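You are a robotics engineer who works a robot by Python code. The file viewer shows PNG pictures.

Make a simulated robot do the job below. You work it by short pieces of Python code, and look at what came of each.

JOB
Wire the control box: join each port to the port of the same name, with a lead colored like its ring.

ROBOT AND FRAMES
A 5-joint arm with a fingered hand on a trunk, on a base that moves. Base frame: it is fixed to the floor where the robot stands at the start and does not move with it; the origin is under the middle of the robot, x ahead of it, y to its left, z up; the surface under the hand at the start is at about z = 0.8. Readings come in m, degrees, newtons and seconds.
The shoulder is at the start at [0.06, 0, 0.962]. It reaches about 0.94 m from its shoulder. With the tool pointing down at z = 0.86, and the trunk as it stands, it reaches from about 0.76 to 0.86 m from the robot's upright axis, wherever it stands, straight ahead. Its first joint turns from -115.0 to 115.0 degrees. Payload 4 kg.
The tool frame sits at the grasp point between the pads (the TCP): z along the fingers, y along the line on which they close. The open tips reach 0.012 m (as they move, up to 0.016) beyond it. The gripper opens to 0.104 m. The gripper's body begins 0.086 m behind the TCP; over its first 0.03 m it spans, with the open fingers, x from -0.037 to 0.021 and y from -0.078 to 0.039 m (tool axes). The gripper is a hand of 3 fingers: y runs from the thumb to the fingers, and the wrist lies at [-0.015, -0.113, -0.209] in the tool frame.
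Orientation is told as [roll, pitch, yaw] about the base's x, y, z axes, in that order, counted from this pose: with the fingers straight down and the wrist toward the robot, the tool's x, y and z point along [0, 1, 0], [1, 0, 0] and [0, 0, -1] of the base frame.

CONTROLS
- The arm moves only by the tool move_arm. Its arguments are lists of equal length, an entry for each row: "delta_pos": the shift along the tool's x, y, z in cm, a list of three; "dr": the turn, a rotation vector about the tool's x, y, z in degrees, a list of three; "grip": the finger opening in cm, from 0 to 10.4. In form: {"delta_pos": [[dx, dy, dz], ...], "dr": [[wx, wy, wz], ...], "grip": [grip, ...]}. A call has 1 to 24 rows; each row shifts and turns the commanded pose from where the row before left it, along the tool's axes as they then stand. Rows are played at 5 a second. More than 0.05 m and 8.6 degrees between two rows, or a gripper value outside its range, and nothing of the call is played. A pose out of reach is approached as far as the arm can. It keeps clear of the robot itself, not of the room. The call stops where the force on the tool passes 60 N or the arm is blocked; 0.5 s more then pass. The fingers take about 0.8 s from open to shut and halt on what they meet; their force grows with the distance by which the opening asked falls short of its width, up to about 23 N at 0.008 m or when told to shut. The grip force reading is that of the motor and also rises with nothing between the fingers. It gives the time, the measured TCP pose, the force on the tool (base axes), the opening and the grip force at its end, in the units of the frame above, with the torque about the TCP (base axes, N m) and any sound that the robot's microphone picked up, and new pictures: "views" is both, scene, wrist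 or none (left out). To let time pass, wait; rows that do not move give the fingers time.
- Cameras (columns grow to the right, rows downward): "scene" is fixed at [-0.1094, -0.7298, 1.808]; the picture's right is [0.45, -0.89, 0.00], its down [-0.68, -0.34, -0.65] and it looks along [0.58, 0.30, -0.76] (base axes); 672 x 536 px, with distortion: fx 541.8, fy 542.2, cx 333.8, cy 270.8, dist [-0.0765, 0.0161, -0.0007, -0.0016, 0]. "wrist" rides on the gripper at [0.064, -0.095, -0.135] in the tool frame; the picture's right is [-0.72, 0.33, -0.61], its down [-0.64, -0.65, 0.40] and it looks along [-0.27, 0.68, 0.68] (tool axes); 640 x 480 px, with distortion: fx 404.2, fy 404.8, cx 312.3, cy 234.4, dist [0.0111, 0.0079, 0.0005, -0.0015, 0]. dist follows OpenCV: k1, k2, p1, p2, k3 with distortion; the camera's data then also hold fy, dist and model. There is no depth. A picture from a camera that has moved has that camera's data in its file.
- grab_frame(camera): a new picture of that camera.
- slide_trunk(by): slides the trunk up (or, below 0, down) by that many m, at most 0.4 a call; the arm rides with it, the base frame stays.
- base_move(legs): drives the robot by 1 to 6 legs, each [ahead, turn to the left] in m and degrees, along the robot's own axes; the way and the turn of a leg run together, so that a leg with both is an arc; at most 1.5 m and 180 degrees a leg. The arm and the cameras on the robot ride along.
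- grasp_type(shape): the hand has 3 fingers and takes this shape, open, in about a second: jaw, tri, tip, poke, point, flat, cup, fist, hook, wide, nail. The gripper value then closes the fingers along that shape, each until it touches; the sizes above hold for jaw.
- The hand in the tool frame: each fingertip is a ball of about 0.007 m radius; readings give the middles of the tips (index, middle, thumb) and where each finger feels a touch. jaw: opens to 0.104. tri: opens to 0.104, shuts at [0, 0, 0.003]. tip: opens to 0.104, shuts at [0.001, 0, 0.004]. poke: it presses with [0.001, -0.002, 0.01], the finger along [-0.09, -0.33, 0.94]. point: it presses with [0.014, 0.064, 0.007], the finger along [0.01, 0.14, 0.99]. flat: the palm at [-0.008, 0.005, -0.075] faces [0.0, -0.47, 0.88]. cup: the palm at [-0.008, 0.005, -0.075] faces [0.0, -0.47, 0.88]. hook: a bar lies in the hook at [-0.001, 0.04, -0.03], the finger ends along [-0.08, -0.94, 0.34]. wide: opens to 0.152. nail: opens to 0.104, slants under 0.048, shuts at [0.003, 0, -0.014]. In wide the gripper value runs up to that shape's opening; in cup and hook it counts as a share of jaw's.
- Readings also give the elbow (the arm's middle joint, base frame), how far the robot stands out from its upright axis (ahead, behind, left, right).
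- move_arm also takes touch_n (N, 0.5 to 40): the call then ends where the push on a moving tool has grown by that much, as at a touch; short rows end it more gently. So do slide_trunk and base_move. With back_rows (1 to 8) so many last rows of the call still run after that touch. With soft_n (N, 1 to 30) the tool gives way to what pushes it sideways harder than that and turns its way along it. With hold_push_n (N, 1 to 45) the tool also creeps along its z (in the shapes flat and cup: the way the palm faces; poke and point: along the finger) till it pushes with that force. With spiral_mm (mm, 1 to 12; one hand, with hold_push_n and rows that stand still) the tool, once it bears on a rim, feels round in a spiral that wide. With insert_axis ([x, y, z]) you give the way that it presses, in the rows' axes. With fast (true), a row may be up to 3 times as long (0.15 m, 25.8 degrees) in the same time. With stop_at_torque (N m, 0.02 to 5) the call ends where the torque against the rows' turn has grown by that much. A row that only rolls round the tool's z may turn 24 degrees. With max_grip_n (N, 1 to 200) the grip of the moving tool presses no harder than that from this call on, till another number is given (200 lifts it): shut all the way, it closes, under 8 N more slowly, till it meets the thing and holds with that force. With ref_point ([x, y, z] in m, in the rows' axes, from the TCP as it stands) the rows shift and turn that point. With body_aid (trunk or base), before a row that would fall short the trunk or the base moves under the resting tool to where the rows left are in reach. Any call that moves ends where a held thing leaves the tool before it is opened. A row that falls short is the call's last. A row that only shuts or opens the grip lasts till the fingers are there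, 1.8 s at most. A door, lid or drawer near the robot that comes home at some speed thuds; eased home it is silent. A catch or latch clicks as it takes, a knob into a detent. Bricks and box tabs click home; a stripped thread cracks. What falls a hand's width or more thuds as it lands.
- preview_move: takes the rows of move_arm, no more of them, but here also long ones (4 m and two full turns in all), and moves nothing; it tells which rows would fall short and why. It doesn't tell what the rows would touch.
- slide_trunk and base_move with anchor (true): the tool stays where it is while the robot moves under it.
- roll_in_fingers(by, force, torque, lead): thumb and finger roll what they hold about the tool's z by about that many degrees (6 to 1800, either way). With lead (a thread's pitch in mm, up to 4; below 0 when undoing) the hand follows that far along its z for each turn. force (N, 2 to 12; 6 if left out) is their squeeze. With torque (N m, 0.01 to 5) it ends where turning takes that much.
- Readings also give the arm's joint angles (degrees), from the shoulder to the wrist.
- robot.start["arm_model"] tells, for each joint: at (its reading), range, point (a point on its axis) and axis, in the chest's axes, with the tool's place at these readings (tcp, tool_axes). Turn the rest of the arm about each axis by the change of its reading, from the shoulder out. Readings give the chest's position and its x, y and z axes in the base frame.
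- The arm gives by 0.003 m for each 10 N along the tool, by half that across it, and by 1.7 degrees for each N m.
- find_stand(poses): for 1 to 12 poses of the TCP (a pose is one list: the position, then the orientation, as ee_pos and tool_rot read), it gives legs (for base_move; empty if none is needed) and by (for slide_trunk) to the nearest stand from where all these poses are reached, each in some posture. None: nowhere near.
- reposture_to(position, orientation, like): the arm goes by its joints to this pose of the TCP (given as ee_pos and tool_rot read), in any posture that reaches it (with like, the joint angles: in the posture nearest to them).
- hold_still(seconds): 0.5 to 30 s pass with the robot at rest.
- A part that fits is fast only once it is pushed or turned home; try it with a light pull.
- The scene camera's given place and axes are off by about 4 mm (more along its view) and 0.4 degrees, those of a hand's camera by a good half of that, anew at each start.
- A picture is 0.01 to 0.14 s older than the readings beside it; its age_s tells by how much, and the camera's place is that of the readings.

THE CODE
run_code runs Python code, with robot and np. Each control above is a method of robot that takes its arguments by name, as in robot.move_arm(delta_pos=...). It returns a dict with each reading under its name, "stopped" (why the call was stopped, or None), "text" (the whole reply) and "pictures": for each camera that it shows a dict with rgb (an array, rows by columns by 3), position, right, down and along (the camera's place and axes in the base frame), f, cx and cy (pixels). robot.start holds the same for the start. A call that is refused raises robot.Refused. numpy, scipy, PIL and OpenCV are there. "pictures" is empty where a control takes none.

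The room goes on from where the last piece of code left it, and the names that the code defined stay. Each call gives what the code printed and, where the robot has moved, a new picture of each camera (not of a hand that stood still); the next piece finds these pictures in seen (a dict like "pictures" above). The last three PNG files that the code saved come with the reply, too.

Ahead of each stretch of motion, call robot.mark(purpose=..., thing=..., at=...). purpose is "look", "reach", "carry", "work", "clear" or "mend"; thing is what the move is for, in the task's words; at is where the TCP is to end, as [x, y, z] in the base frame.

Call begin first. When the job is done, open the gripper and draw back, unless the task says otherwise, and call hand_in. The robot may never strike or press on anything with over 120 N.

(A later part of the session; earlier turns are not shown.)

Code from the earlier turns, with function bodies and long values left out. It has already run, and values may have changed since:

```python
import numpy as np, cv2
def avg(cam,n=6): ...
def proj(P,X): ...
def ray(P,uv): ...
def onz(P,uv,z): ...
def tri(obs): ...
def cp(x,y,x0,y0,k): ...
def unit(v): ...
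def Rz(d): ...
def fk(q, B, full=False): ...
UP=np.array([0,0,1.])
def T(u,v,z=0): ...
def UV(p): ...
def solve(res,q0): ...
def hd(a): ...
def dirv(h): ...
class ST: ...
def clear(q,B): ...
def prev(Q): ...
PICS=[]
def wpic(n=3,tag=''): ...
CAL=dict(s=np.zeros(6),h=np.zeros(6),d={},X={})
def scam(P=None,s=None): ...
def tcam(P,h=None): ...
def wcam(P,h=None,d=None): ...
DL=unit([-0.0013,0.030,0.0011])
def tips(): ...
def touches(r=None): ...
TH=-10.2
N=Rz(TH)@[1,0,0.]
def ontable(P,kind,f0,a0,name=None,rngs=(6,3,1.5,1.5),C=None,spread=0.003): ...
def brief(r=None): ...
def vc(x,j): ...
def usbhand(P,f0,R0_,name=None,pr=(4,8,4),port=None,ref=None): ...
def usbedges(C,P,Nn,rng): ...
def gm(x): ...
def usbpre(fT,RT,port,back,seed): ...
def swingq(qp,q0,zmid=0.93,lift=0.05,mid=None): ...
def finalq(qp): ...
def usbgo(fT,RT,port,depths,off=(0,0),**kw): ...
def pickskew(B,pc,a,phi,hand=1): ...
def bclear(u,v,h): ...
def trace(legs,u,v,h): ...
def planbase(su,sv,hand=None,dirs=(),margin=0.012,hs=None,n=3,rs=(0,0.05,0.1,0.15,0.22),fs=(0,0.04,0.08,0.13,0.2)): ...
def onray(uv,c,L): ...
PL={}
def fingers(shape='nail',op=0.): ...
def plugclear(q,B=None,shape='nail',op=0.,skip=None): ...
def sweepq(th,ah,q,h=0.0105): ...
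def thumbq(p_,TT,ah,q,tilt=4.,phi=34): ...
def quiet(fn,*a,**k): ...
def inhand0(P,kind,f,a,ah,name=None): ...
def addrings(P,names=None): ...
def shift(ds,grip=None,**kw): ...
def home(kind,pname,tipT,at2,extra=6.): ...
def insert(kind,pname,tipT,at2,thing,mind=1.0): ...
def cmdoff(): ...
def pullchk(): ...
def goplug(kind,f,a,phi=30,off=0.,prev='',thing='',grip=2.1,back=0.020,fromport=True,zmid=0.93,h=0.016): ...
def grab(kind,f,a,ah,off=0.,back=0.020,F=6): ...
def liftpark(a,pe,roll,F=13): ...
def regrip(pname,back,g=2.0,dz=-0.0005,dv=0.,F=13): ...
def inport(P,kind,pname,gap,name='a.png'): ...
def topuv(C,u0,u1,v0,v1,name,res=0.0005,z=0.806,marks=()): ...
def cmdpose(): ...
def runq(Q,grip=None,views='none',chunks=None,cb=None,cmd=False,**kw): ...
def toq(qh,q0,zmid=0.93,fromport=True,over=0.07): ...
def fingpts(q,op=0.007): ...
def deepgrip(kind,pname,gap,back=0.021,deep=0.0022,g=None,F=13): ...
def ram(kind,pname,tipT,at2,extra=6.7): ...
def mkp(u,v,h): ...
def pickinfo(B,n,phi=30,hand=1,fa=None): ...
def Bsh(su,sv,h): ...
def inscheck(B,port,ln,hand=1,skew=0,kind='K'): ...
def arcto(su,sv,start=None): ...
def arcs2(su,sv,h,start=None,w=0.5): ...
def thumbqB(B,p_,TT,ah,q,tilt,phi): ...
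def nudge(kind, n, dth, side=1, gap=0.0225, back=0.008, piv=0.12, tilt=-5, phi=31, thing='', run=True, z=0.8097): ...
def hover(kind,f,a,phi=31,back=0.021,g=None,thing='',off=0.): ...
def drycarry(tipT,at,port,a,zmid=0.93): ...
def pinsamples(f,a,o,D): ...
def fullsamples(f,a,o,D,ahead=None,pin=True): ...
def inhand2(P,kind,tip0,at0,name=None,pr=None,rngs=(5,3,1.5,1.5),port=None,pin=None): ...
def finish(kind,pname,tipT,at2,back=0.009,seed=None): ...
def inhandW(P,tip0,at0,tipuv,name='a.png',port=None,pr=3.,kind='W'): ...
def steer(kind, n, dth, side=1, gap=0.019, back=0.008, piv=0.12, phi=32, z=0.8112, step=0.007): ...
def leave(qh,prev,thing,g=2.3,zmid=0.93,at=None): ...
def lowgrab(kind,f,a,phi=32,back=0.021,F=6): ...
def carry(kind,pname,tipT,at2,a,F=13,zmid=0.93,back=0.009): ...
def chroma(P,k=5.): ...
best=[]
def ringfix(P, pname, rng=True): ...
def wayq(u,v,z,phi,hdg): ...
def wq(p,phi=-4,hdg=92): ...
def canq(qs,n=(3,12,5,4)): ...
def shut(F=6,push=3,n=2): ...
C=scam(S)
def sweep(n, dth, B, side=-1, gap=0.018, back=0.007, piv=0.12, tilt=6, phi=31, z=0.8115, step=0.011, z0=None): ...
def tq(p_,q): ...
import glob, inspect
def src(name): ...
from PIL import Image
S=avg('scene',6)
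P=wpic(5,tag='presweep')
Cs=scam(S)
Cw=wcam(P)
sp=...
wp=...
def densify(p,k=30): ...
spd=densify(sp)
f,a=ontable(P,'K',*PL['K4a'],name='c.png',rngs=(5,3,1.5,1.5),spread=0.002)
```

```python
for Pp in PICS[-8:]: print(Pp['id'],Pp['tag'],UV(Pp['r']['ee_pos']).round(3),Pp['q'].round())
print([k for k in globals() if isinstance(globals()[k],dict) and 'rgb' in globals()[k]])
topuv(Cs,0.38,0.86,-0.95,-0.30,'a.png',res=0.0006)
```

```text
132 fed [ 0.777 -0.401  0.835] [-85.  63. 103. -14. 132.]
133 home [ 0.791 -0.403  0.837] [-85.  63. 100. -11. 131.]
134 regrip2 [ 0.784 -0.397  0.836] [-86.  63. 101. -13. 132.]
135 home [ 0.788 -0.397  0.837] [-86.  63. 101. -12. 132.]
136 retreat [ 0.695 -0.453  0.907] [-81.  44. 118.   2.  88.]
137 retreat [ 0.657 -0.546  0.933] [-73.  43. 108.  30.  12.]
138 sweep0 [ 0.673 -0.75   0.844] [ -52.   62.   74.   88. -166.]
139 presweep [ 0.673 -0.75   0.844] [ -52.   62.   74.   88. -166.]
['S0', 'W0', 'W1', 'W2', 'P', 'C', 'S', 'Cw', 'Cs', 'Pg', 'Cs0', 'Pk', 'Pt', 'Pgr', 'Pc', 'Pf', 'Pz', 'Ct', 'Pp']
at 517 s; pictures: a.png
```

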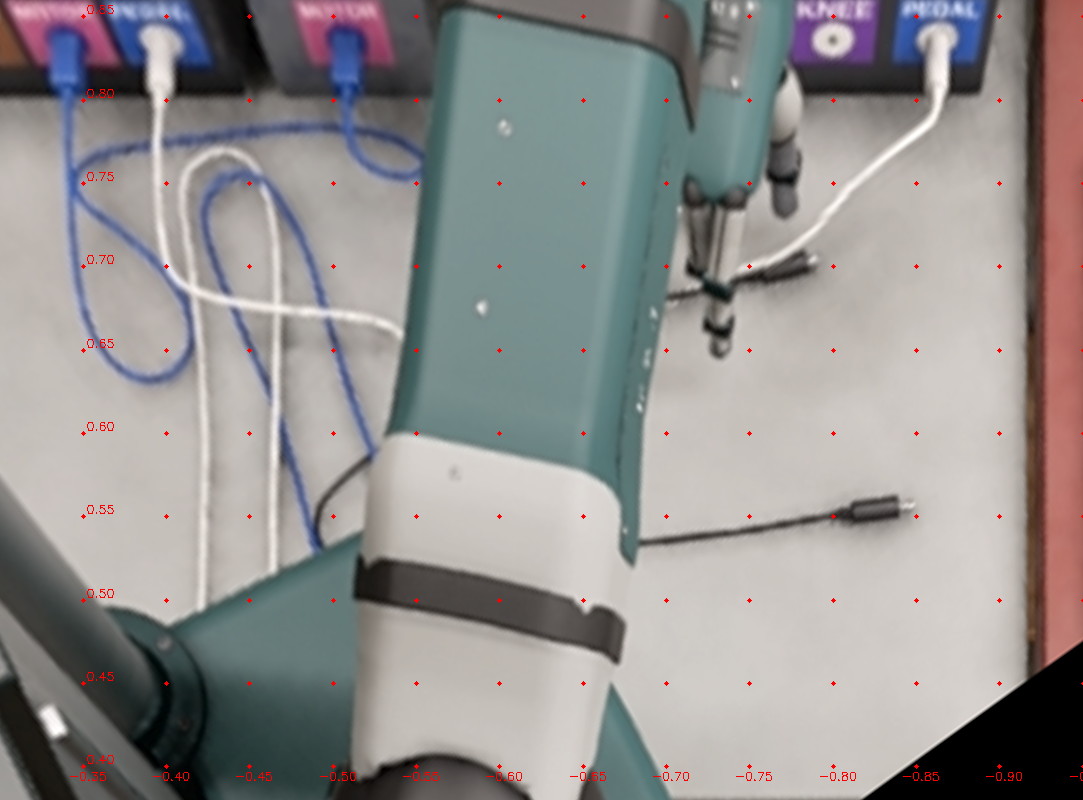

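```python
topuv(wcam(PICS[136]),0.45,0.82,-0.92,-0.42,'a.png',res=0.0005,z=0.803)
topuv(wcam(PICS[137]),0.45,0.82,-0.92,-0.42,'b.png',res=0.0005,z=0.803)
Image.fromarray(np.hstack([PICS[136]['rgb'],PICS[137]['rgb']])).save('c.png')
```

```text
at 517 s; pictures: a.png, b.png, c.png
```

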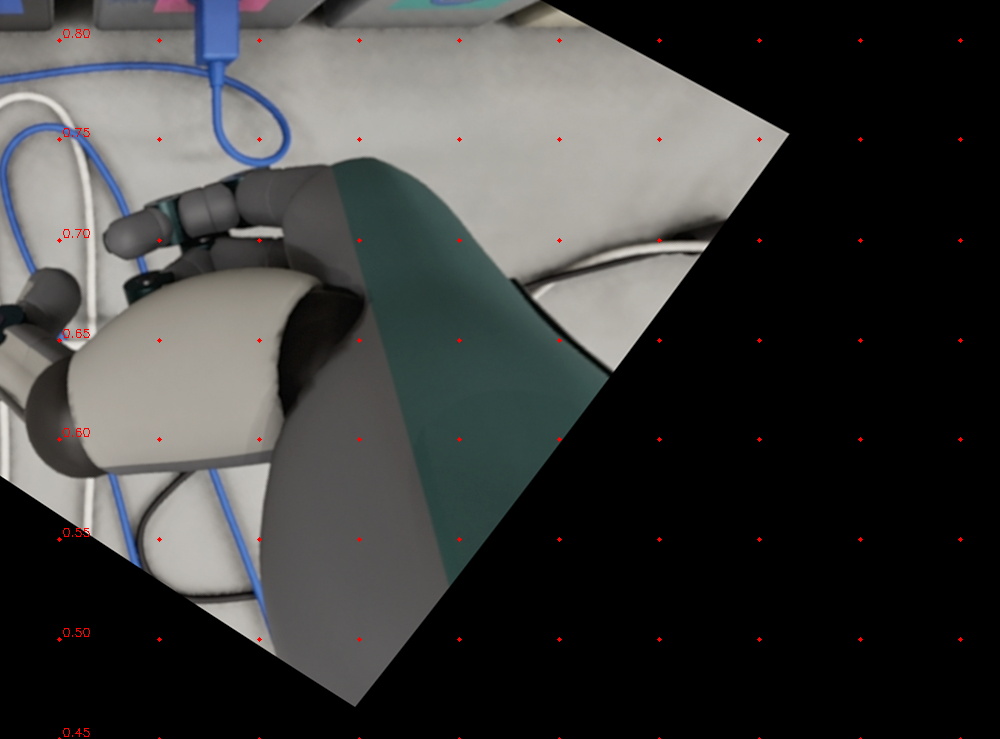

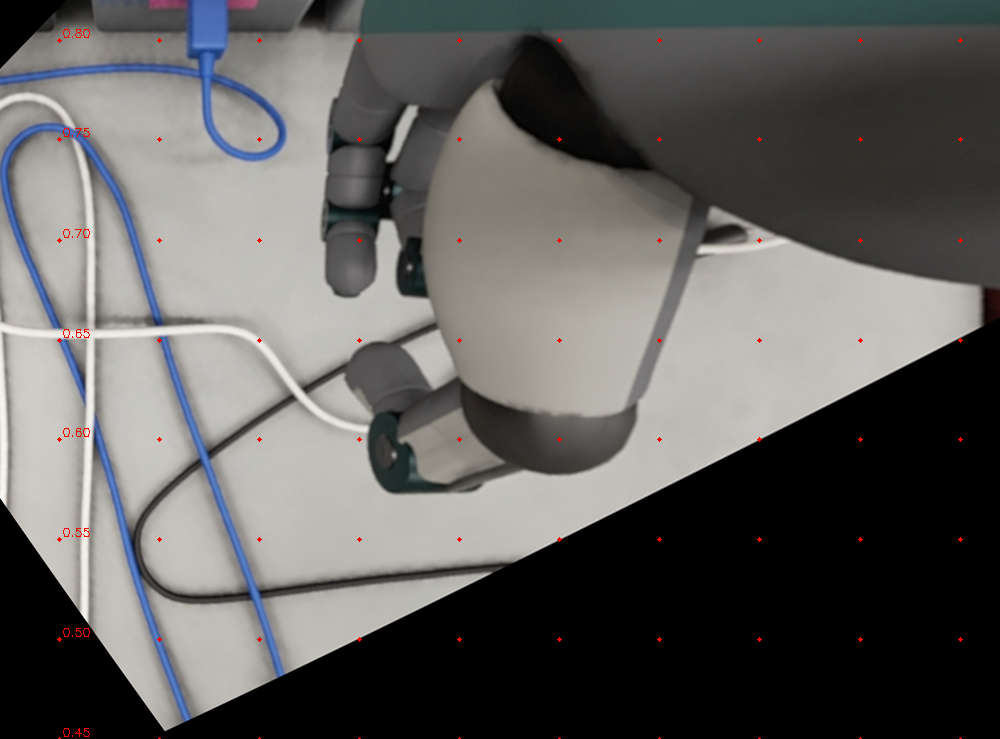

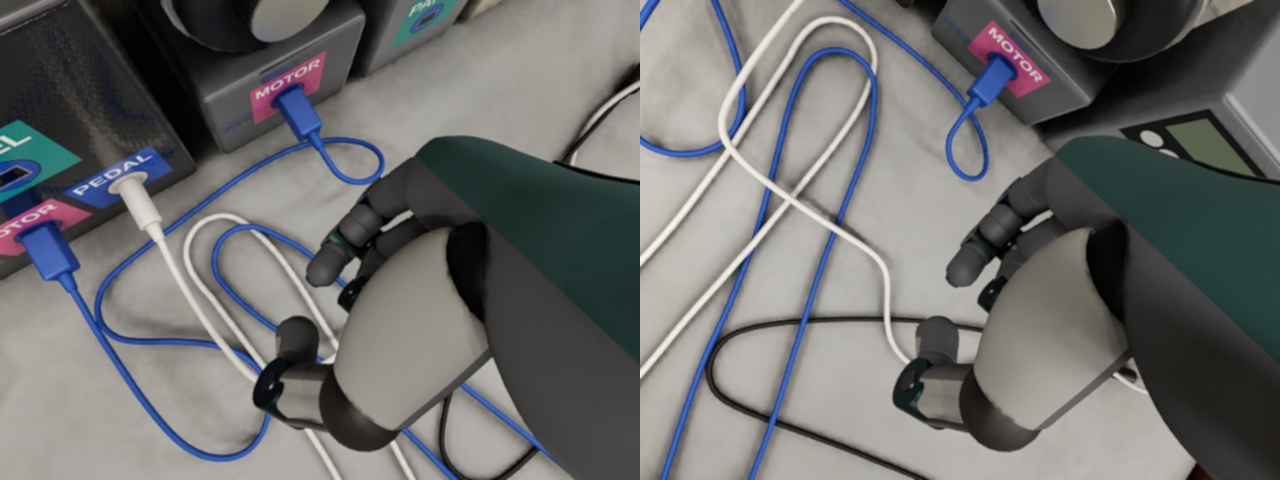

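```python
code='''
TTH=np.array([0.0003,-0.048,0.0032]); TTI=np.array([-0.0003,0.0472,0.004])
def fingq(p_,q,ph,tl,side=-1,B=None):
    B=ST.B if B is None else B; TT=TTH if side<0 else TTI
    def res(q):
        P,R=fk(q,B); d=R@DL; x=unit(np.cross(UP,d)); return np.r_[(P+R@TT-p_)*1000,(d[2]+side*np.sin(np.radians(tl)))*100,(R[:,2]@x-np.sin(np.radians(ph)))*100]
    q,e=solve(res,q)
    if e>0.3: print('fingq ik',e)
    return q
'''
open('lib34.py','w').write(code); exec(code)
PL['K4a']=(f,a)
qh,Qn,fe,ae=sweep('K4a',66,ST.B,piv=0.105,gap=0.016,back=0.005,z0=0.8135,phi0=10,tilt0=4,tilt=5)
pts=[(0.706,-0.764,0.8385),(0.689,-0.765,0.838),(0.680,-0.772,0.830),(0.683,-0.778,0.8238),(0.695,-0.778,0.8238),(0.708,-0.777,0.8238),(0.7185,-0.775,0.823),(0.720,-0.7745,0.8175)]
q=ST.q; Qa=[]
for p_ in pts: q=fingq(T(*p_),q,10,4); Qa.append(q)
Qa=np.array(Qa)
for q in np.r_[Qa,Qn]:
    p_,R_=fk(q,ST.B); print(q.round(),UV(p_+R_@TTH).round(4),UV(p_+R_@TTI).round(3),np.round(clear(q,ST.B),3))
prev(np.r_[Qa,Qn[2:]])
```

```text
after sweep: front [ 0.595 -0.747  0.807] hd 219 skew 7.1 e 0.0
[ -52.   60.   78.   87. -166.] [ 0.706  -0.764   0.8385] [ 0.619 -0.727  0.848] [0.039 1.   ]
[ -52.   58.   82.   84. -166.] [ 0.689 -0.765  0.838] [ 0.602 -0.727  0.848] [0.049 1.   ]
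[ -50.   58.   84.   82. -166.] [ 0.68  -0.772  0.83 ] [ 0.594 -0.732  0.84 ] [0.054 1.   ]
[ -50.   60.   82.   83. -166.] [ 0.683  -0.778   0.8238] [ 0.597 -0.738  0.834] [0.046 1.   ]
[ -50.   61.   79.   85. -166.] [ 0.695  -0.778   0.8238] [ 0.609 -0.738  0.834] [0.039 1.   ]
[ -51.   63.   75.   87. -166.] [ 0.708  -0.777   0.8238] [ 0.622 -0.738  0.834] [0.032 1.   ]
[ -51.   64.   72.   88. -166.] [ 0.7185 -0.775   0.823 ] [ 0.632 -0.737  0.833] [0.028 1.   ]
[ -51.   65.   71.   88. -166.] [ 0.72   -0.7745  0.8175] [ 0.633 -0.736  0.827] [0.023 1.   ]
[ -51.   64.   72.   88. -166.] [ 0.7178 -0.7742  0.8235] [ 0.631 -0.736  0.833] [0.029 1.   ]
[ -51.   65.   72.   87. -166.] [ 0.7178 -0.7742  0.8155] [ 0.631 -0.736  0.825] [0.022 1.   ]
[ -51.   65.   72.   87. -166.] [ 0.7178 -0.7742  0.8135] [ 0.631 -0.736  0.823] [0.02 1.  ]
[ -51.   65.   73.   87. -166.] [ 0.7132 -0.7759  0.8115] [ 0.627 -0.737  0.821] [0.02 1.  ]
[ -51.   64.   75.   86. -165.] [ 0.7055 -0.7785  0.8115] [ 0.62  -0.738  0.821] [0.023 1.   ]
[ -50.   63.   77.   85. -164.] [ 0.6941 -0.7811  0.8115] [ 0.61  -0.738  0.822] [0.027 1.   ]
[ -50.   63.   79.   84. -161.] [ 0.6826 -0.7824  0.8115] [ 0.6   -0.737  0.822] [0.032 1.   ]
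[ -50.   62.   81.   83. -159.] [ 0.6709 -0.7823  0.8115] [ 0.59  -0.734  0.822] [0.038 1.   ]
[ -50.   61.   83.   82. -156.] [ 0.6594 -0.781   0.8115] [ 0.58  -0.73   0.822] [0.041 0.   ]
[ -51.   61.   85.   82. -153.] [ 0.6481 -0.7783  0.8115] [ 0.57  -0.725  0.823] [0.04 0.  ]
[ -51.   61.   87.   82. -150.] [ 0.6371 -0.7743  0.8115] [ 0.561 -0.719  0.823] [0.036 0.   ]
[ -52.   61.   88.   82. -147.] [ 0.6267 -0.7691  0.8115] [ 0.552 -0.711  0.823] [0.028 0.   ]
[ -53.   61.   89.   82. -144.] [ 0.617  -0.7627  0.8115] [ 0.544 -0.703  0.824] [0.02 0.  ]
[ -54.   62.   89.   83. -141.] [ 0.6081 -0.7552  0.8115] [ 0.536 -0.695  0.824] [0.01 0.  ]
[ -54.   62.   89.   83. -141.] [ 0.6081 -0.7552  0.8115] [ 0.536 -0.695  0.824] [0.01 0.  ]
[ -54.   60.   90.   83. -141.] [ 0.6088 -0.7561  0.8195] [ 0.536 -0.696  0.832] [0.013 0.   ]
[ -54.   59.   91.   84. -141.] [ 0.6095 -0.757   0.8315] [ 0.537 -0.697  0.844] [0.019 0.   ]
every row is in reach
fingertips at the last pose, as now bent (base frame): [[0.404, -0.782, 0.845], [0.466, -0.803, 0.877], [0.465, -0.854, 0.832]]
at 517 s; pictures: scene, wrist
```

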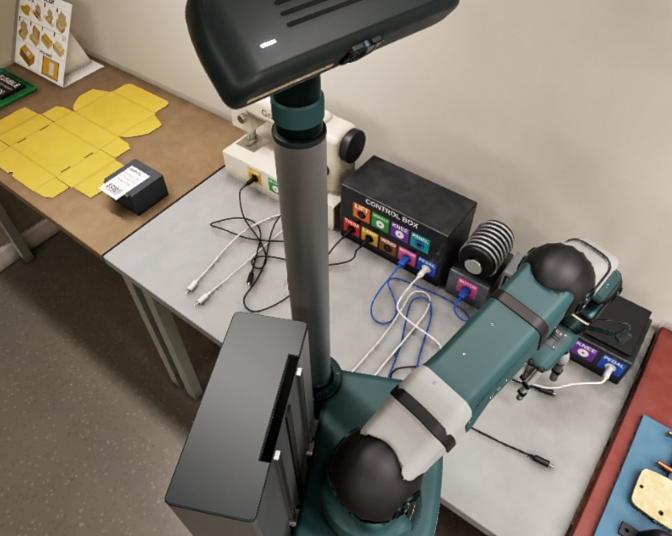

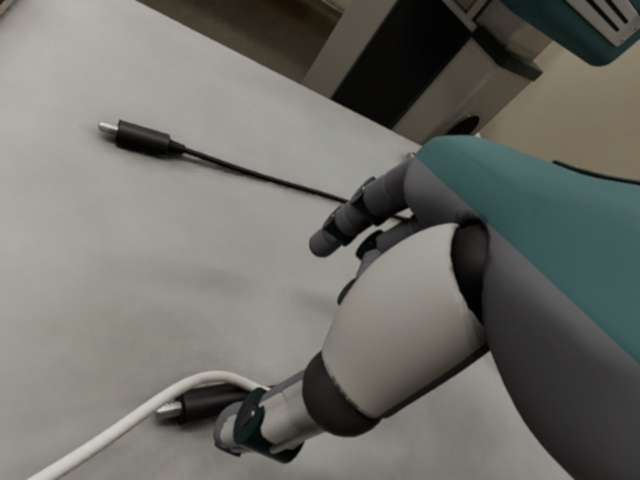

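```python
robot.mark(purpose="work",thing="white lead's cord, off the black lead's plug",at=fk(Qn[2],ST.B)[0].tolist())
r=runq(np.r_[Qa,Qn[2:3]],cmd=True); brief(); print([UV(t).round(4) for t in tips()])
P=wpic(3,tag='cordoff'); Image.fromarray(P['rgb'][280:480,0:400]).resize((1200,600),Image.BICUBIC).save('a.png')
```

```text
t 519.2 uvz [ 0.6741 -0.7535  0.8216] F(uvz) [0.1 0.5 0.4] w 0.0803 ff 0.0 q [ -51.2   65.5   71.7   87.4 -166. ] stop: None
[array([ 0.6303, -0.7352,  0.8224]), array([ 0.689 , -0.7416,  0.8663]), array([ 0.7173, -0.7731,  0.8132])]
at 519 s; pictures: scene, wrist, a.png
```

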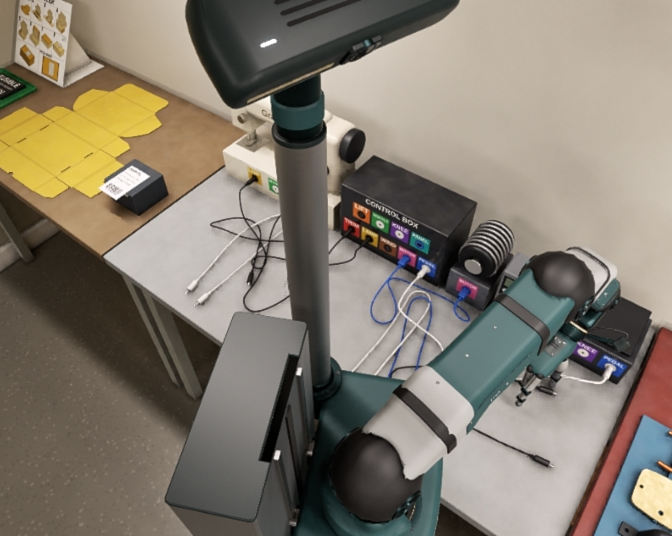

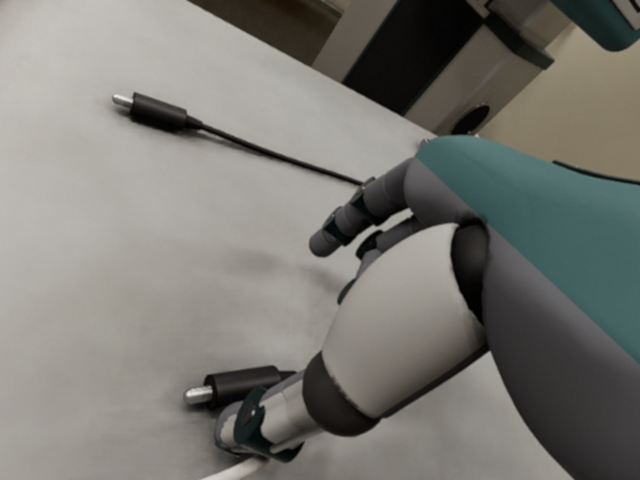

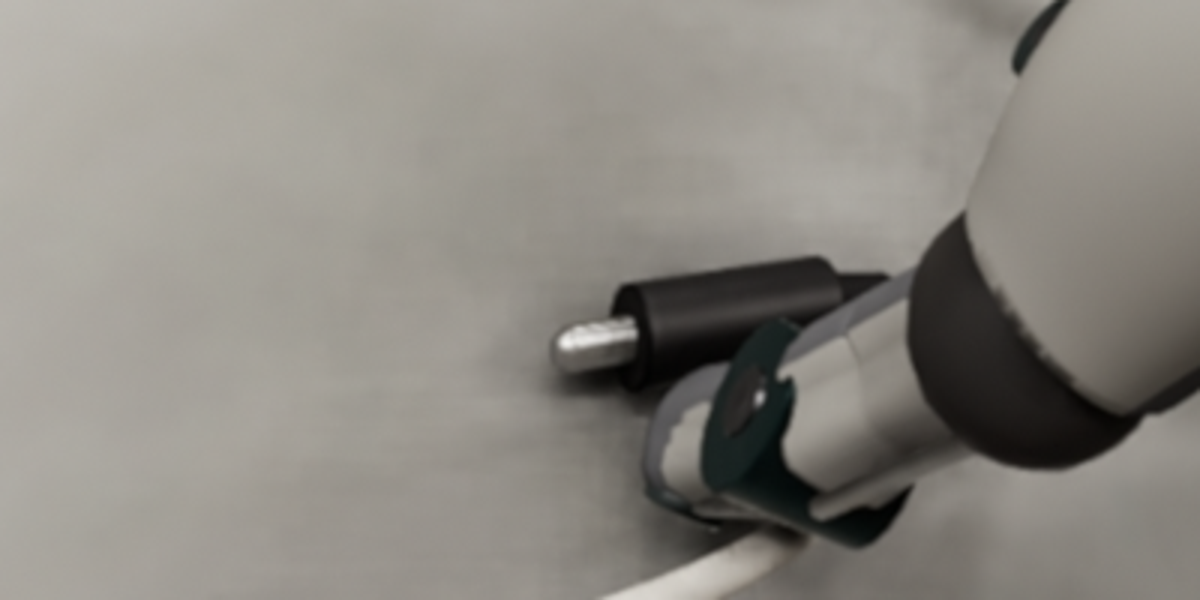

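```python
robot.mark(purpose="work",thing="black lead's plug, turned for the grasp",at=fk(Qn[-1],ST.B)[0].tolist())
r=runq(Qn[3:10]); brief(); P=wpic(3,tag='sweep1'); Image.fromarray(P['rgb'][280:480,0:400]).resize((1200,600),Image.BICUBIC).save('a.png')
th=tips()[2]; print(UV(th))
```

```text
t 521.1 uvz [ 0.608  -0.7511  0.8206] F(uvz) [0.4 0.7 0.1] w 0.0804 ff 0.1 q [ -50.5   61.1   85.    81.7 -153.8] stop: None
[ 0.648  -0.7795  0.8111]
at 521 s; pictures: scene, wrist, a.png
```

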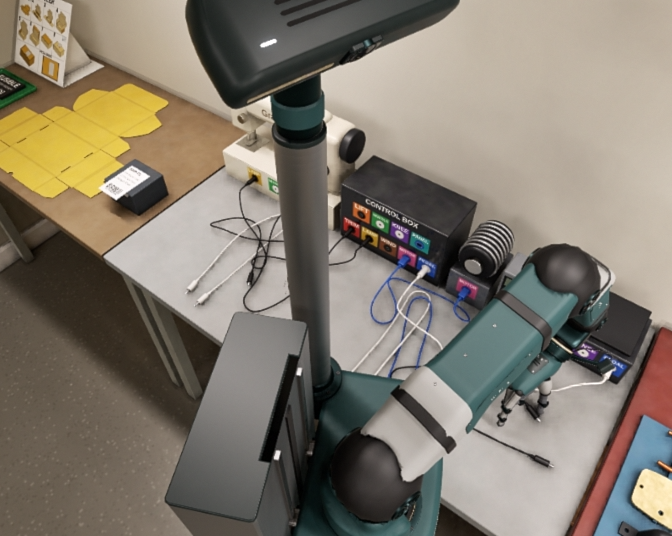

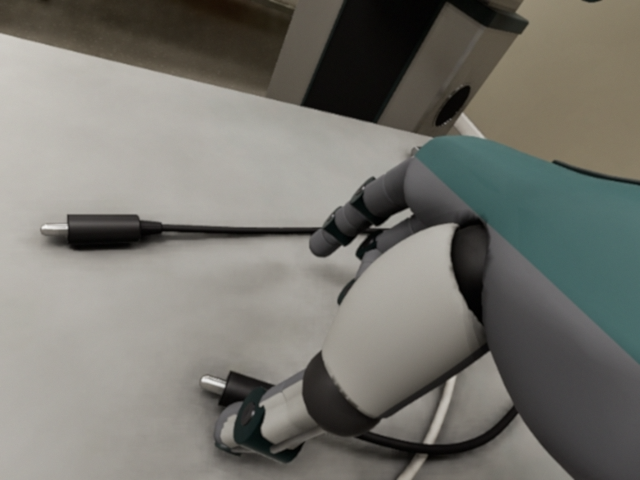

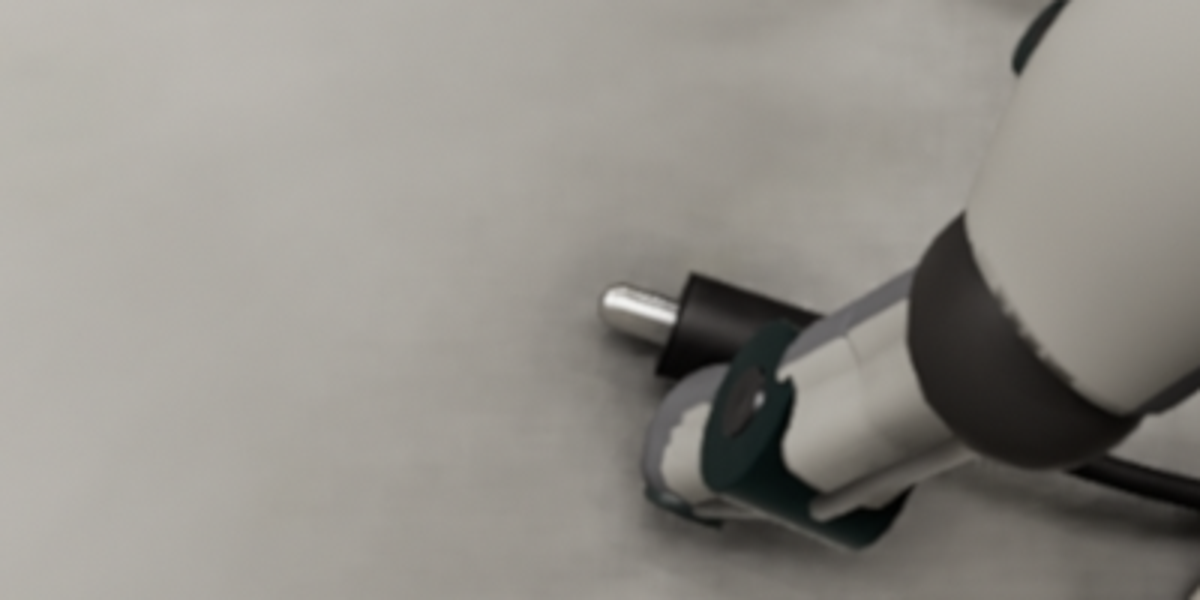

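```python
Cw=wcam(P); topuv(Cw,0.50,0.75,-0.90,-0.62,'a.png',res=0.0003,z=0.8066)
fr=np.ravel(onz(Cw,cp(676,324,0,280,3),0.8066)); tp_=np.ravel(onz(Cw,cp(602,301,0,280,3),0.8066)); print(UV(fr),UV(tp_),(hd(tp_-fr)-TH)%360)
f,a=ontable(P,'K',fr,unit(tp_-fr),name='b.png',rngs=(4,3,1.5,1.5),spread=0.001); print(UV(f),(hd(a)-TH)%360)
fb,ab=ontable(P,'K',*PL['K4b'],name='c.png'); print(UV(fb),(hd(ab)-TH)%360)
for ph in (31,): print(pickinfo(ST.B,None,ph,fa=(f,a)))
```

```text
[ 0.632  -0.7808  0.8066] [ 0.6281 -0.7896  0.8066] 246.04219764634502
ontable front [ 0.4835 -0.8808  0.807 ] moved [-0.3 -0.4] hd -126.0 pitch -2.7 good ['17/44', '14/15', '0/4'] score 26.8
b.png origin [167 336] k 5
[ 0.6318 -0.7812  0.807 ] 244.16908111943104
ontable front [ 0.3991 -0.9238  0.807 ] moved [ 0.7 -0.5] hd -92.9 pitch 0.1 good ['23/44', '15/15', '2/4'] score 37.3
c.png origin [ 12 168] k 5
[ 0.5564 -0.8385  0.807 ] 277.3356276719847
(np.float64(2.2204630616642026e-13), np.float64(-21.49258551329055), array([ -50.1992,   71.0019,   70.3291,   88.0195, -137.3828]))
at 521 s; pictures: a.png, b.png, c.png
```

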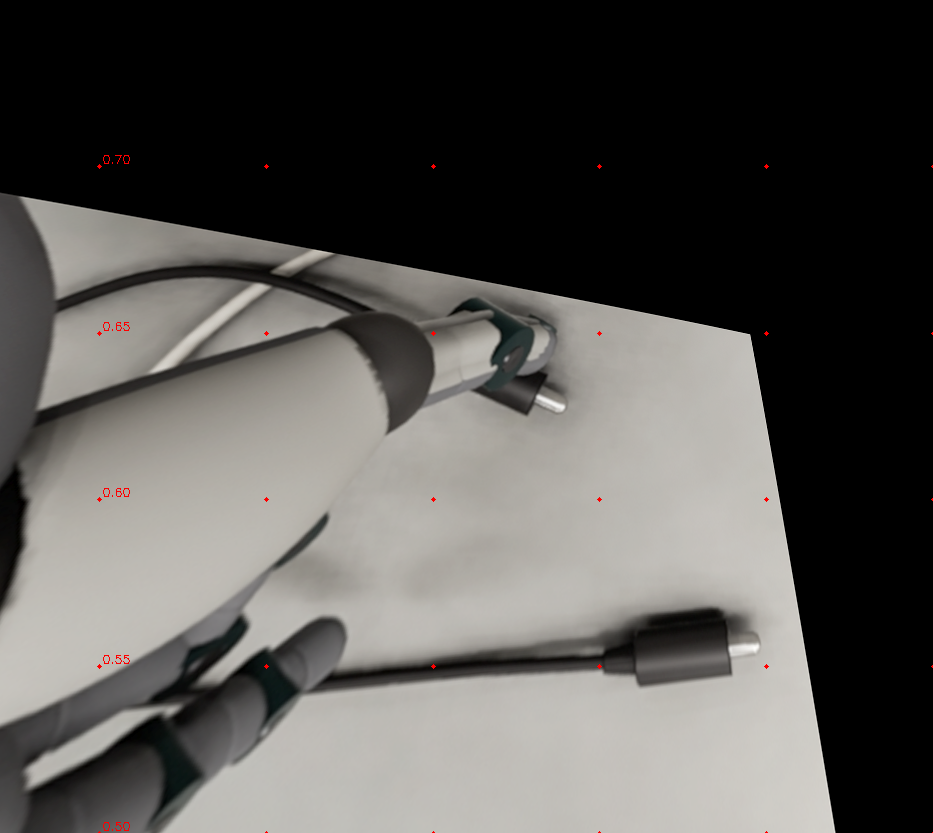

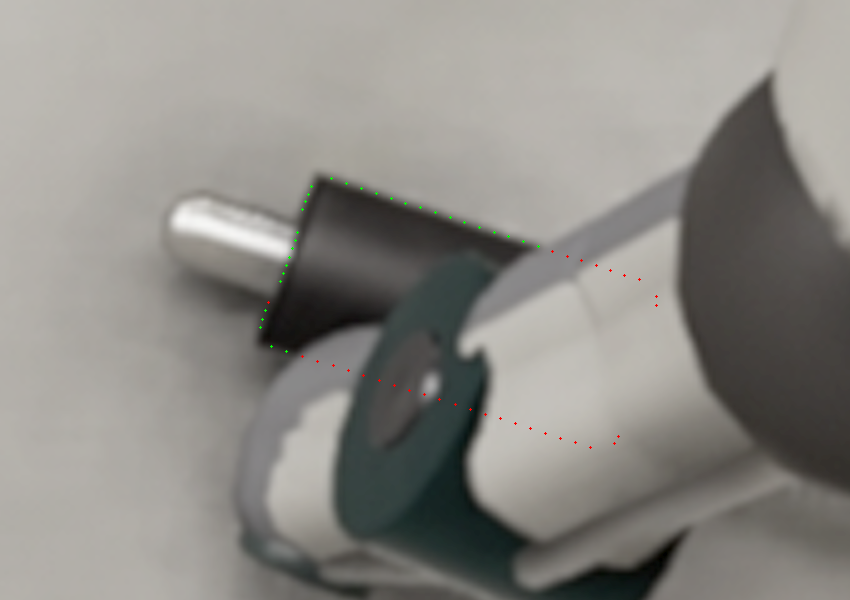

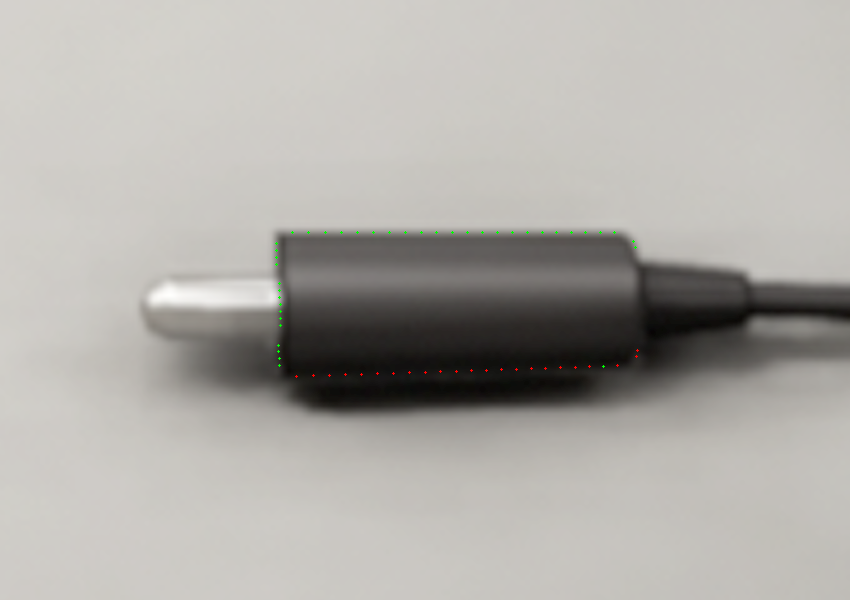

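```python
q=Qn[12]*0.7+Qn[13]*0.3; p_,R_=fk(q,ST.B); e_=p_+R_@TTH; bk=dirv(TH+313)
ph=np.degrees(np.arcsin(R_[:,2]@unit(np.cross(UP,R_@DL))))
Qs=np.r_[Qn[10:12],[q,q,fingq(e_+bk*0.002+UP*0.008,q,ph,5),fingq(e_+bk*0.004+UP*0.02,q,ph,5)]]
r=runq(Qs); brief(); P=wpic(3,tag='sweep2')
c=PL['K4a'][0]-PL['K4a'][1]*0.105; fe=c+Rz(-62)@(PL['K4a'][0]-c); ae=Rz(-62)@PL['K4a'][1]
f,a=ontable(P,'K',fe,ae,name='a.png',rngs=(7,3,1.5,1.5),spread=0.004); print(UV(f),(hd(a)-TH)%360, pickinfo(ST.B,None,31,fa=(f,a)))
```

```text
t 522.7 uvz [ 0.5806 -0.7308  0.8395] F(uvz) [-0.1 -0.  -0.6] w 0.0804 ff 0.2 q [ -53.3   59.2   89.3   84.1 -143.1] stop: None
ontable front [ 0.46   -0.8514  0.807 ] moved [ 2.9 -4.6] hd -136.2 pitch -3.1 good ['5/44', '15/15', '2/4'] score 14.7
a.png origin [179 366] k 5
[ 0.6035 -0.7565  0.807 ] 234.0491116634426 (np.float64(9.049009186459456e-13), np.float64(-8.963222339463528), array([ -52.6088,   67.1219,   79.5918,   82.6369, -137.3828]))
at 523 s; pictures: scene, wrist, a.png
```

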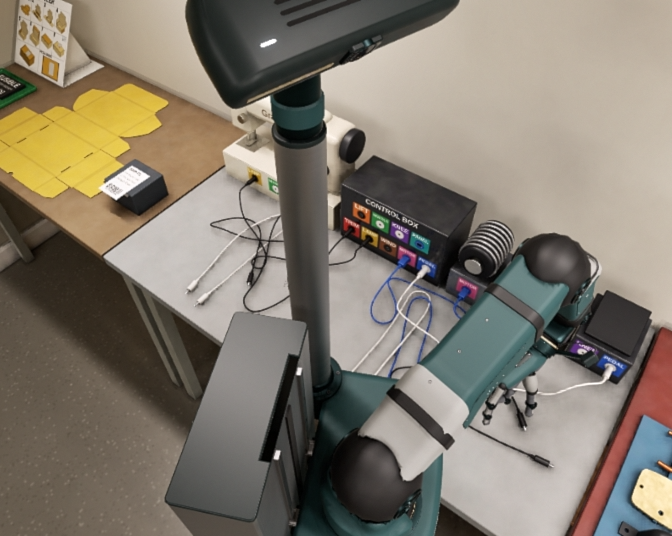

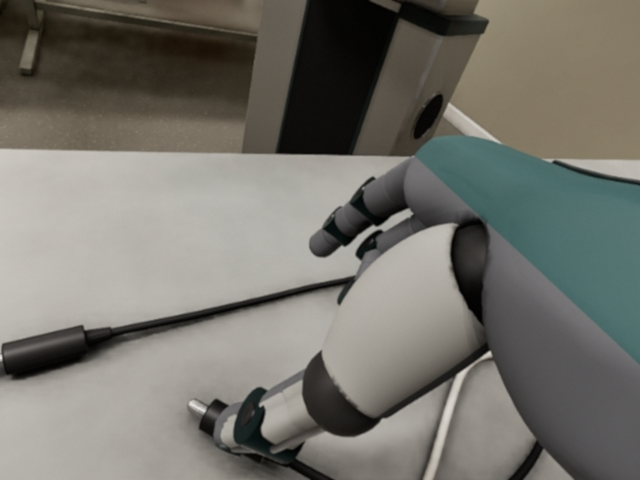

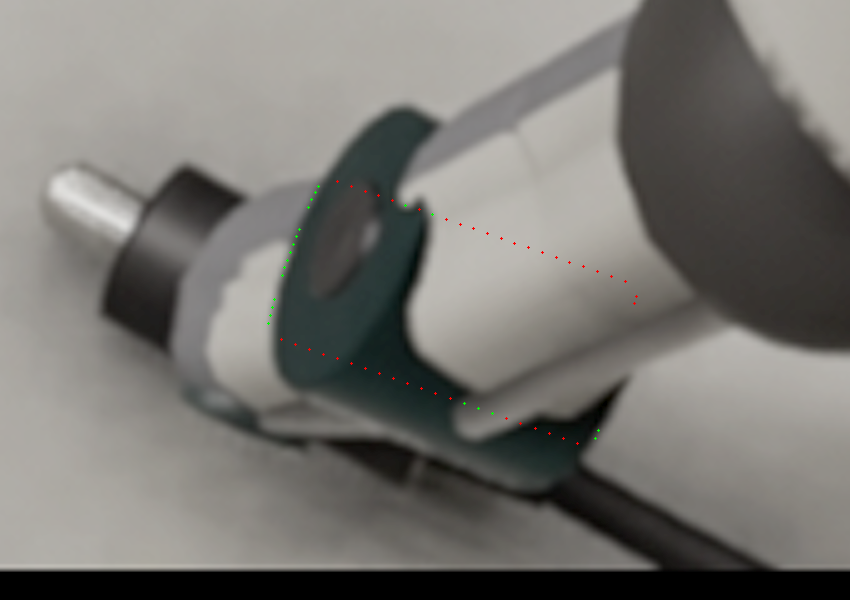

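```python
Cw=wcam(P); fr=np.ravel(onz(Cw,cp(135,235,179,366,5),0.8066)); re=np.ravel(onz(Cw,cp(600,510,179,366,5),0.805)); a=unit(np.r_[(fr-re)[:2],0])
print(UV(fr),(hd(a)-TH)%360, pickinfo(ST.B,None,31,fa=(fr,a)))
f,a,ah=hover('K',fr,a,thing="black lead's plug")
print(UV(f),(hd(a)-TH)%360)
```

```text
[ 0.5983 -0.7686  0.8066] 225.59941723064483 (np.float64(2.876492684009465e-13), np.float64(-2.630914743241817), array([ -50.4914,   67.2796,   79.206 ,   82.8649, -137.3828]))
skew -2.6 e 0.0 [ -50.   67.   79.   83. -137.]
t 524.5 uvz [ 0.6078 -0.7561  0.8148] F(uvz) [-0.8 -0.   0.4] w 0.024 ff 0.0 q [ -50.6   64.6   81.    83.8 -137.3] stop: None
ontable front [ 0.4544 -0.8621  0.8071] moved [1.6 0.3] hd -145.4 pitch -1.9 good ['28/44', '15/15', '2/4'] score 42.1
b.png origin [199 266] k 5
[ 0.5999 -0.768   0.8071] 224.75514772502248
at 524 s; pictures: scene, wrist, b.png
```

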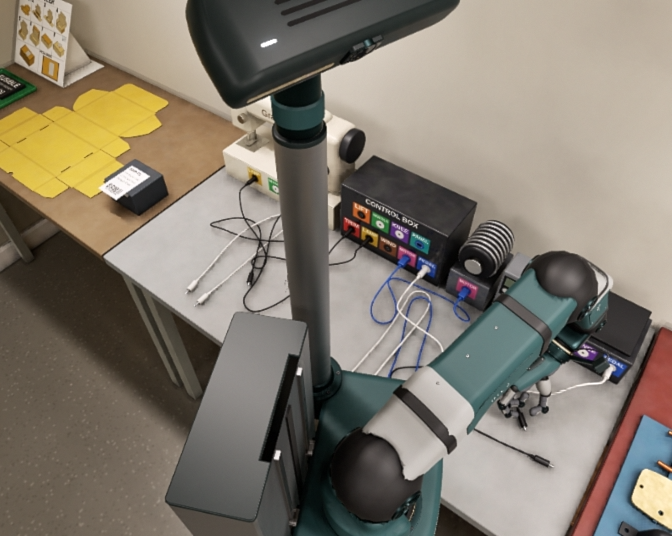

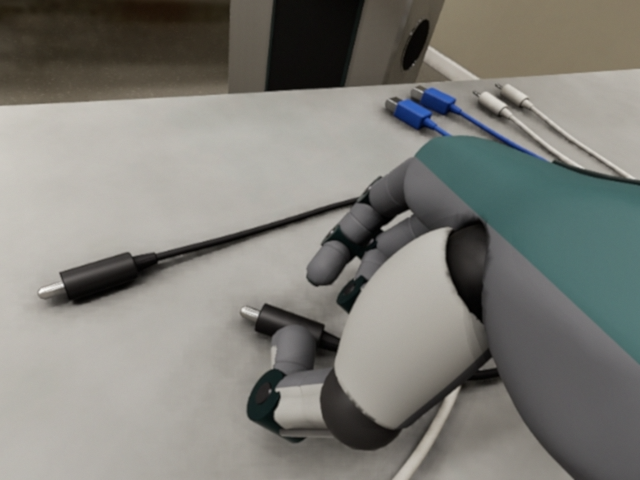

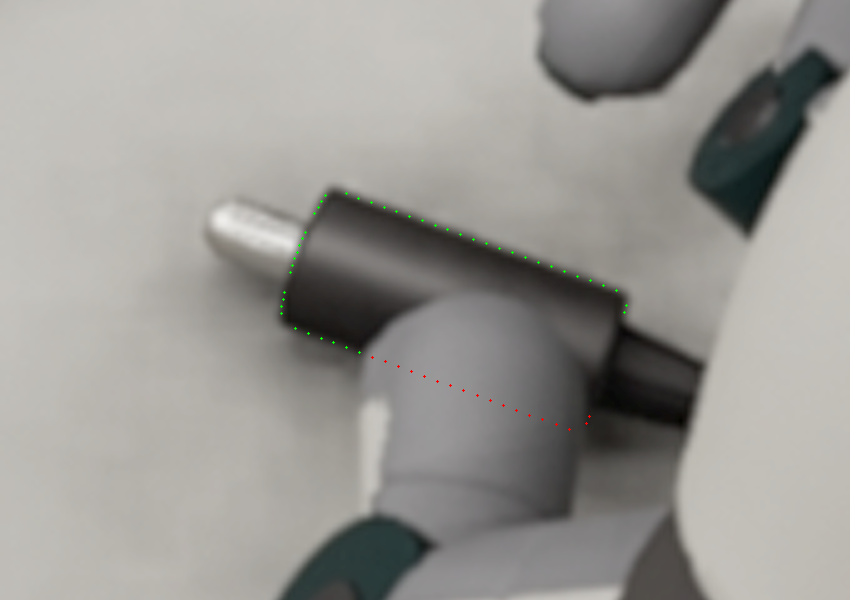

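```python
PL['K4a']=(f,a); PL['K4b']=(fb,ab); PB2=PICS[-1]
tipT,at2=grab('K',f,a,ah,back=0.021)
print(inscheck(ST.B,CAL['X']['dWIND'],31)); print(drycarry(tipT,at2,CAL['X']['dWIND'],ah))
```

```text
t 527.0 uvz [ 0.6108 -0.7571  0.7952] F(uvz) [ 1.1 -0.2  2.1] w 0.0212 ff 0.1 q [ -50.6   67.5   78.5   83.2 -137.3] stop: stopped in row 10: the force on the tool changed by as much as was asked
   | touch: [-, -, [-0.0012, -0.0197, -0.008]]
tips-pc mm [[-10.5, 13.7, 0.8], [10.0, -15.2, -0.2]] lean 31.0
t 529.1 uvz [ 0.6109 -0.7576  0.7946] F(uvz) [-0.6 -1.1  3. ] w 0.008 ff 6.4 q [ -50.5   67.7   78.4   83.2 -137.4] stop: None
   | meanF(uvz) [ 0.3 -0.5  3.2]
   | touch: [[0.0028, 0.0047, -0.0124], -, [0.0027, -0.0076, -0.0137]]
[[0.4652, -0.844, 0.8091], [0.4792, -0.862, 0.8095]]
inhand lean 31.0 skew -3.4 sd [1.2 0.8] ahead 19.8 off [-1.2 -0.4  2. ] tip [ 0.0274 -0.0035  0.0019] good ['21/24', '15/15', '0/4'] score 31.7
a.png origin [181 234] k 5
e 0.0 q [-53.  45. 112.  -2.  98.] tilt 37 clr 0.015 plugs 0.0067 t1 face / 0.0067
pre [-53.  43. 116.  -1. 101.] err 0.0 0.0 clear at home (np.float64(0.013396901708719891), 5) y [-0.06 -0.79 -0.62]
rows 34 min clear 0.026 part 6 row 33 qmin [ -53.   30.   82.   -2. -137.] qmax [-48.  61. 125.  86. 101.]
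0.02619661283142884
at 529 s; pictures: scene, wrist, a.png
```

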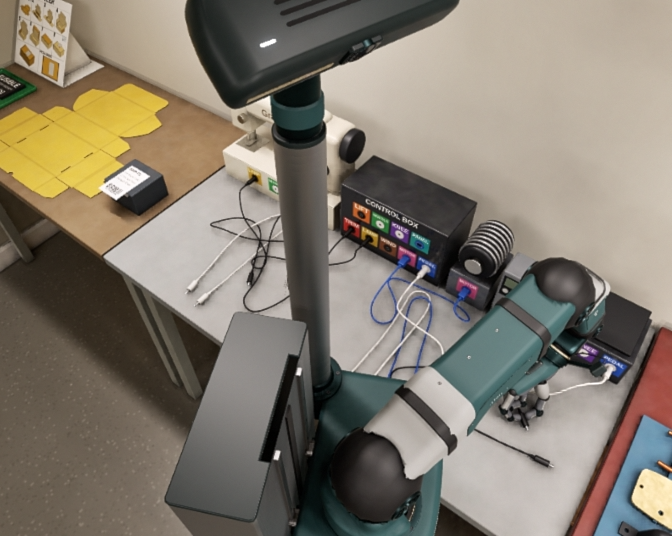

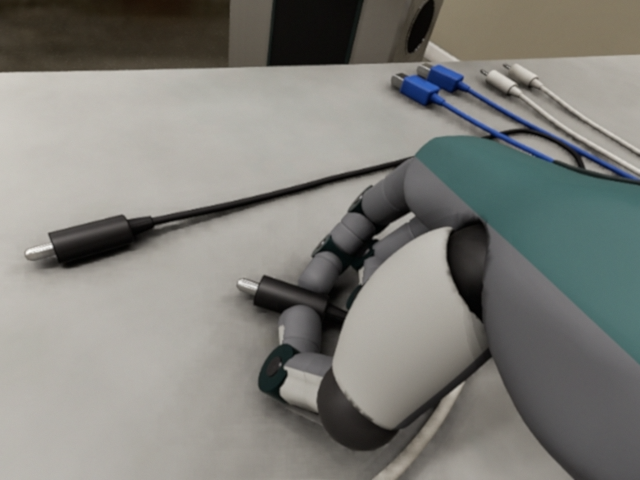

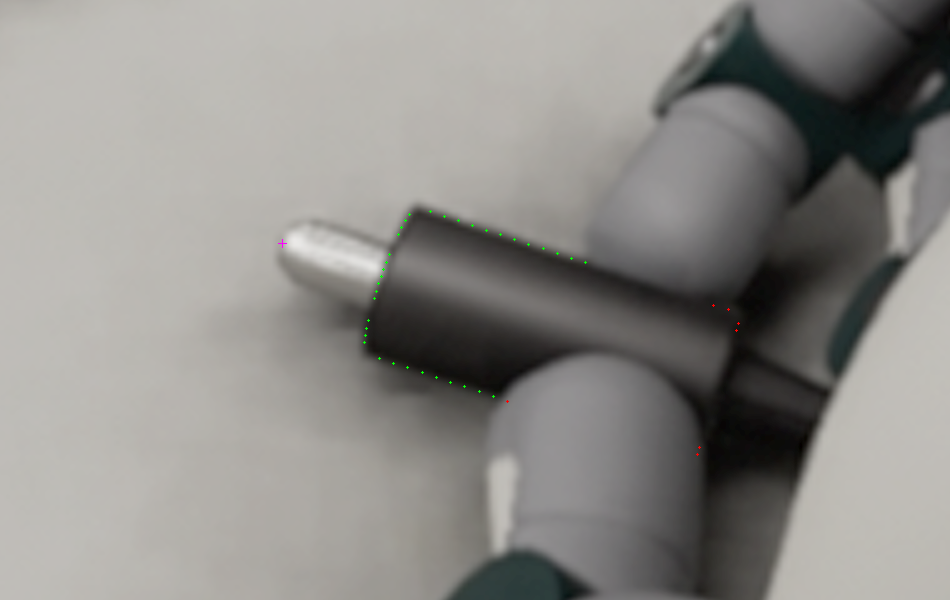

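```python
robot.mark(purpose="carry",thing="black lead's plug to the winder's WIND port",at=(CAL['X']['dWIND']-N*0.03).tolist())
tipT,at2=carry('K','dWIND',tipT,at2,ah,F=7.5)
```

```text
pre [-53.  43. 116.  -1. 101.] err 0.0 0.0 clear at home (np.float64(0.013396901708719891), 5) y [-0.06 -0.79 -0.62]
rows 34 min clear 0.026 part 6 row 33 qmin [ -53.   30.   82.   -2. -137.] qmax [-48.  61. 125.  86. 101.]
t 534.6 uvz [ 0.6585 -0.7287  0.9123] F(uvz) [ 0.  -0.2  0.1] w 0.0066 ff 3.2 q [-48.3  37.2 102.6  48.    9.2] stop: None
   | touch: [[0.0002, 0.0041, -0.0099], -, [0.0029, -0.0079, -0.0114]]
inhand lean 27.0 skew -4.1 sd [1.7 1.3] ahead 19.9 off [-1.7  0.2  3.4] tip [ 0.0278 -0.0036  0.003 ] good ['4/24', '11/15', '2/4'] score 13.9
b.png origin [180 235] k 5
rings [('dKNEE', [0.1, 0.2], 1.0)]
CARRY NOT FINISHED
at 535 s; pictures: scene, wrist, b.png
```

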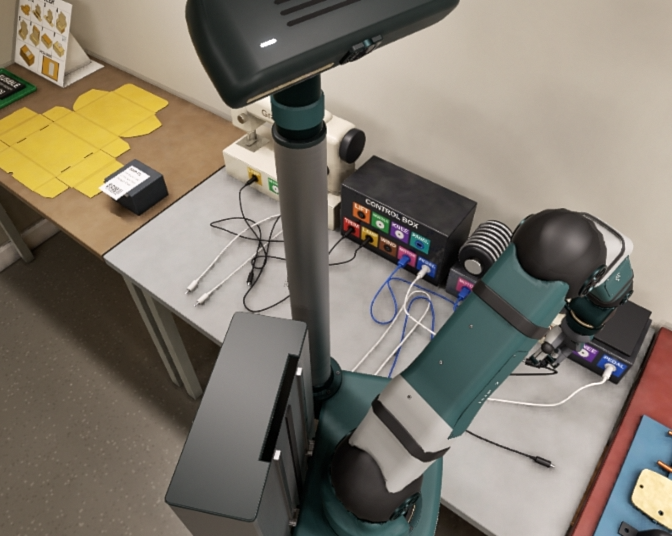

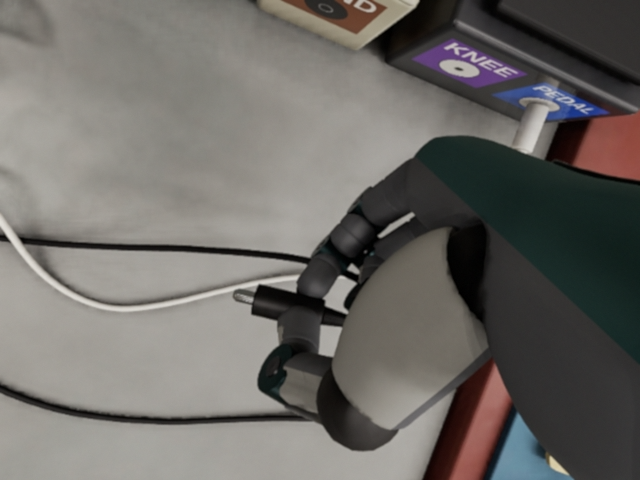

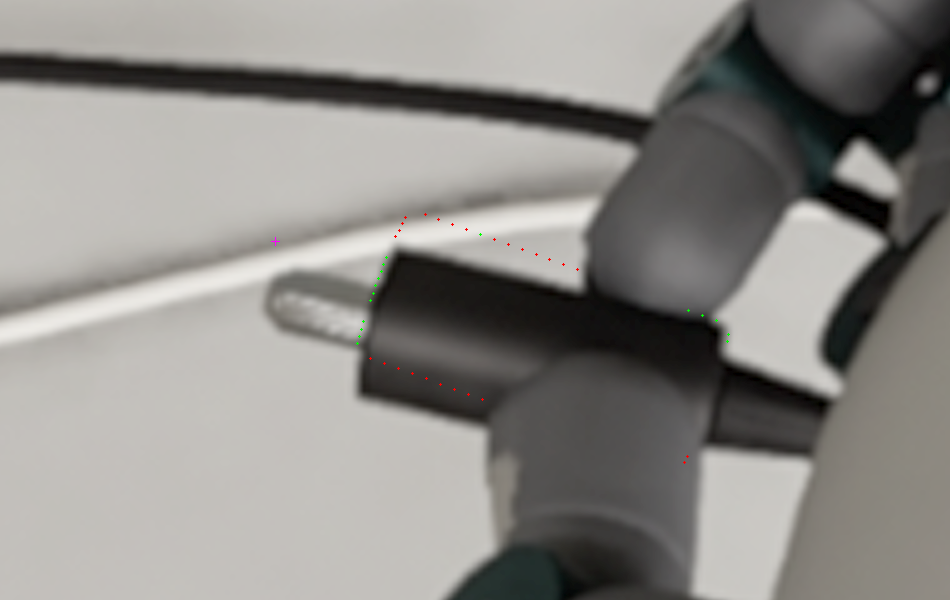

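```python
P=PICS[-1]; C=tcam(P); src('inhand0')
best=None
for ln,sk in [(25,-10),(31,-9),(38,-7),(45,-5),(20,-12)]:
    at0=unit([np.cos(np.radians(ln)),np.tan(np.radians(sk)),np.sin(np.radians(ln))]); ft=np.array(P['r']['fingertips']); 
    # tip from the clicked pixel
    o,d=C['position'],None
    pts=[np.ravel(onray(C,cp(266,297,180,235,5),s_)) for s_ in (0.17,)] if False else None
    tip0=(ft[0]+ft[2])/2+np.array([-0.0017,0,0.003])+at0*0.029
    t_,a_=inhand2(P,'K',tip0,at0,name=None,rngs=(5,3,1.5,1.2))
    if best is None or ST.score>best[0]: best=(ST.score,t_,a_)
t_,a_=inhand2(P,'K',best[1],best[2],name='a.png',rngs=(2,1.5,1.2))
print(P['r']['fingertips'],touches() if False else '')
Image.fromarray(avg('scene',4)['rgb'][300:420,480:630]).resize((1200,960),Image.BICUBIC).save('b.png')
```

```text
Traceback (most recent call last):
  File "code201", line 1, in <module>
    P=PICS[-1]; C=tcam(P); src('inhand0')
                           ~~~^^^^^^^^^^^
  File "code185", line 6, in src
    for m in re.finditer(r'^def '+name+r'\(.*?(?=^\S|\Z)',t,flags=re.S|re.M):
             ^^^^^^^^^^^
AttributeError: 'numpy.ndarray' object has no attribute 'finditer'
at 535 s; pictures: none, as the robot has not moved
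```

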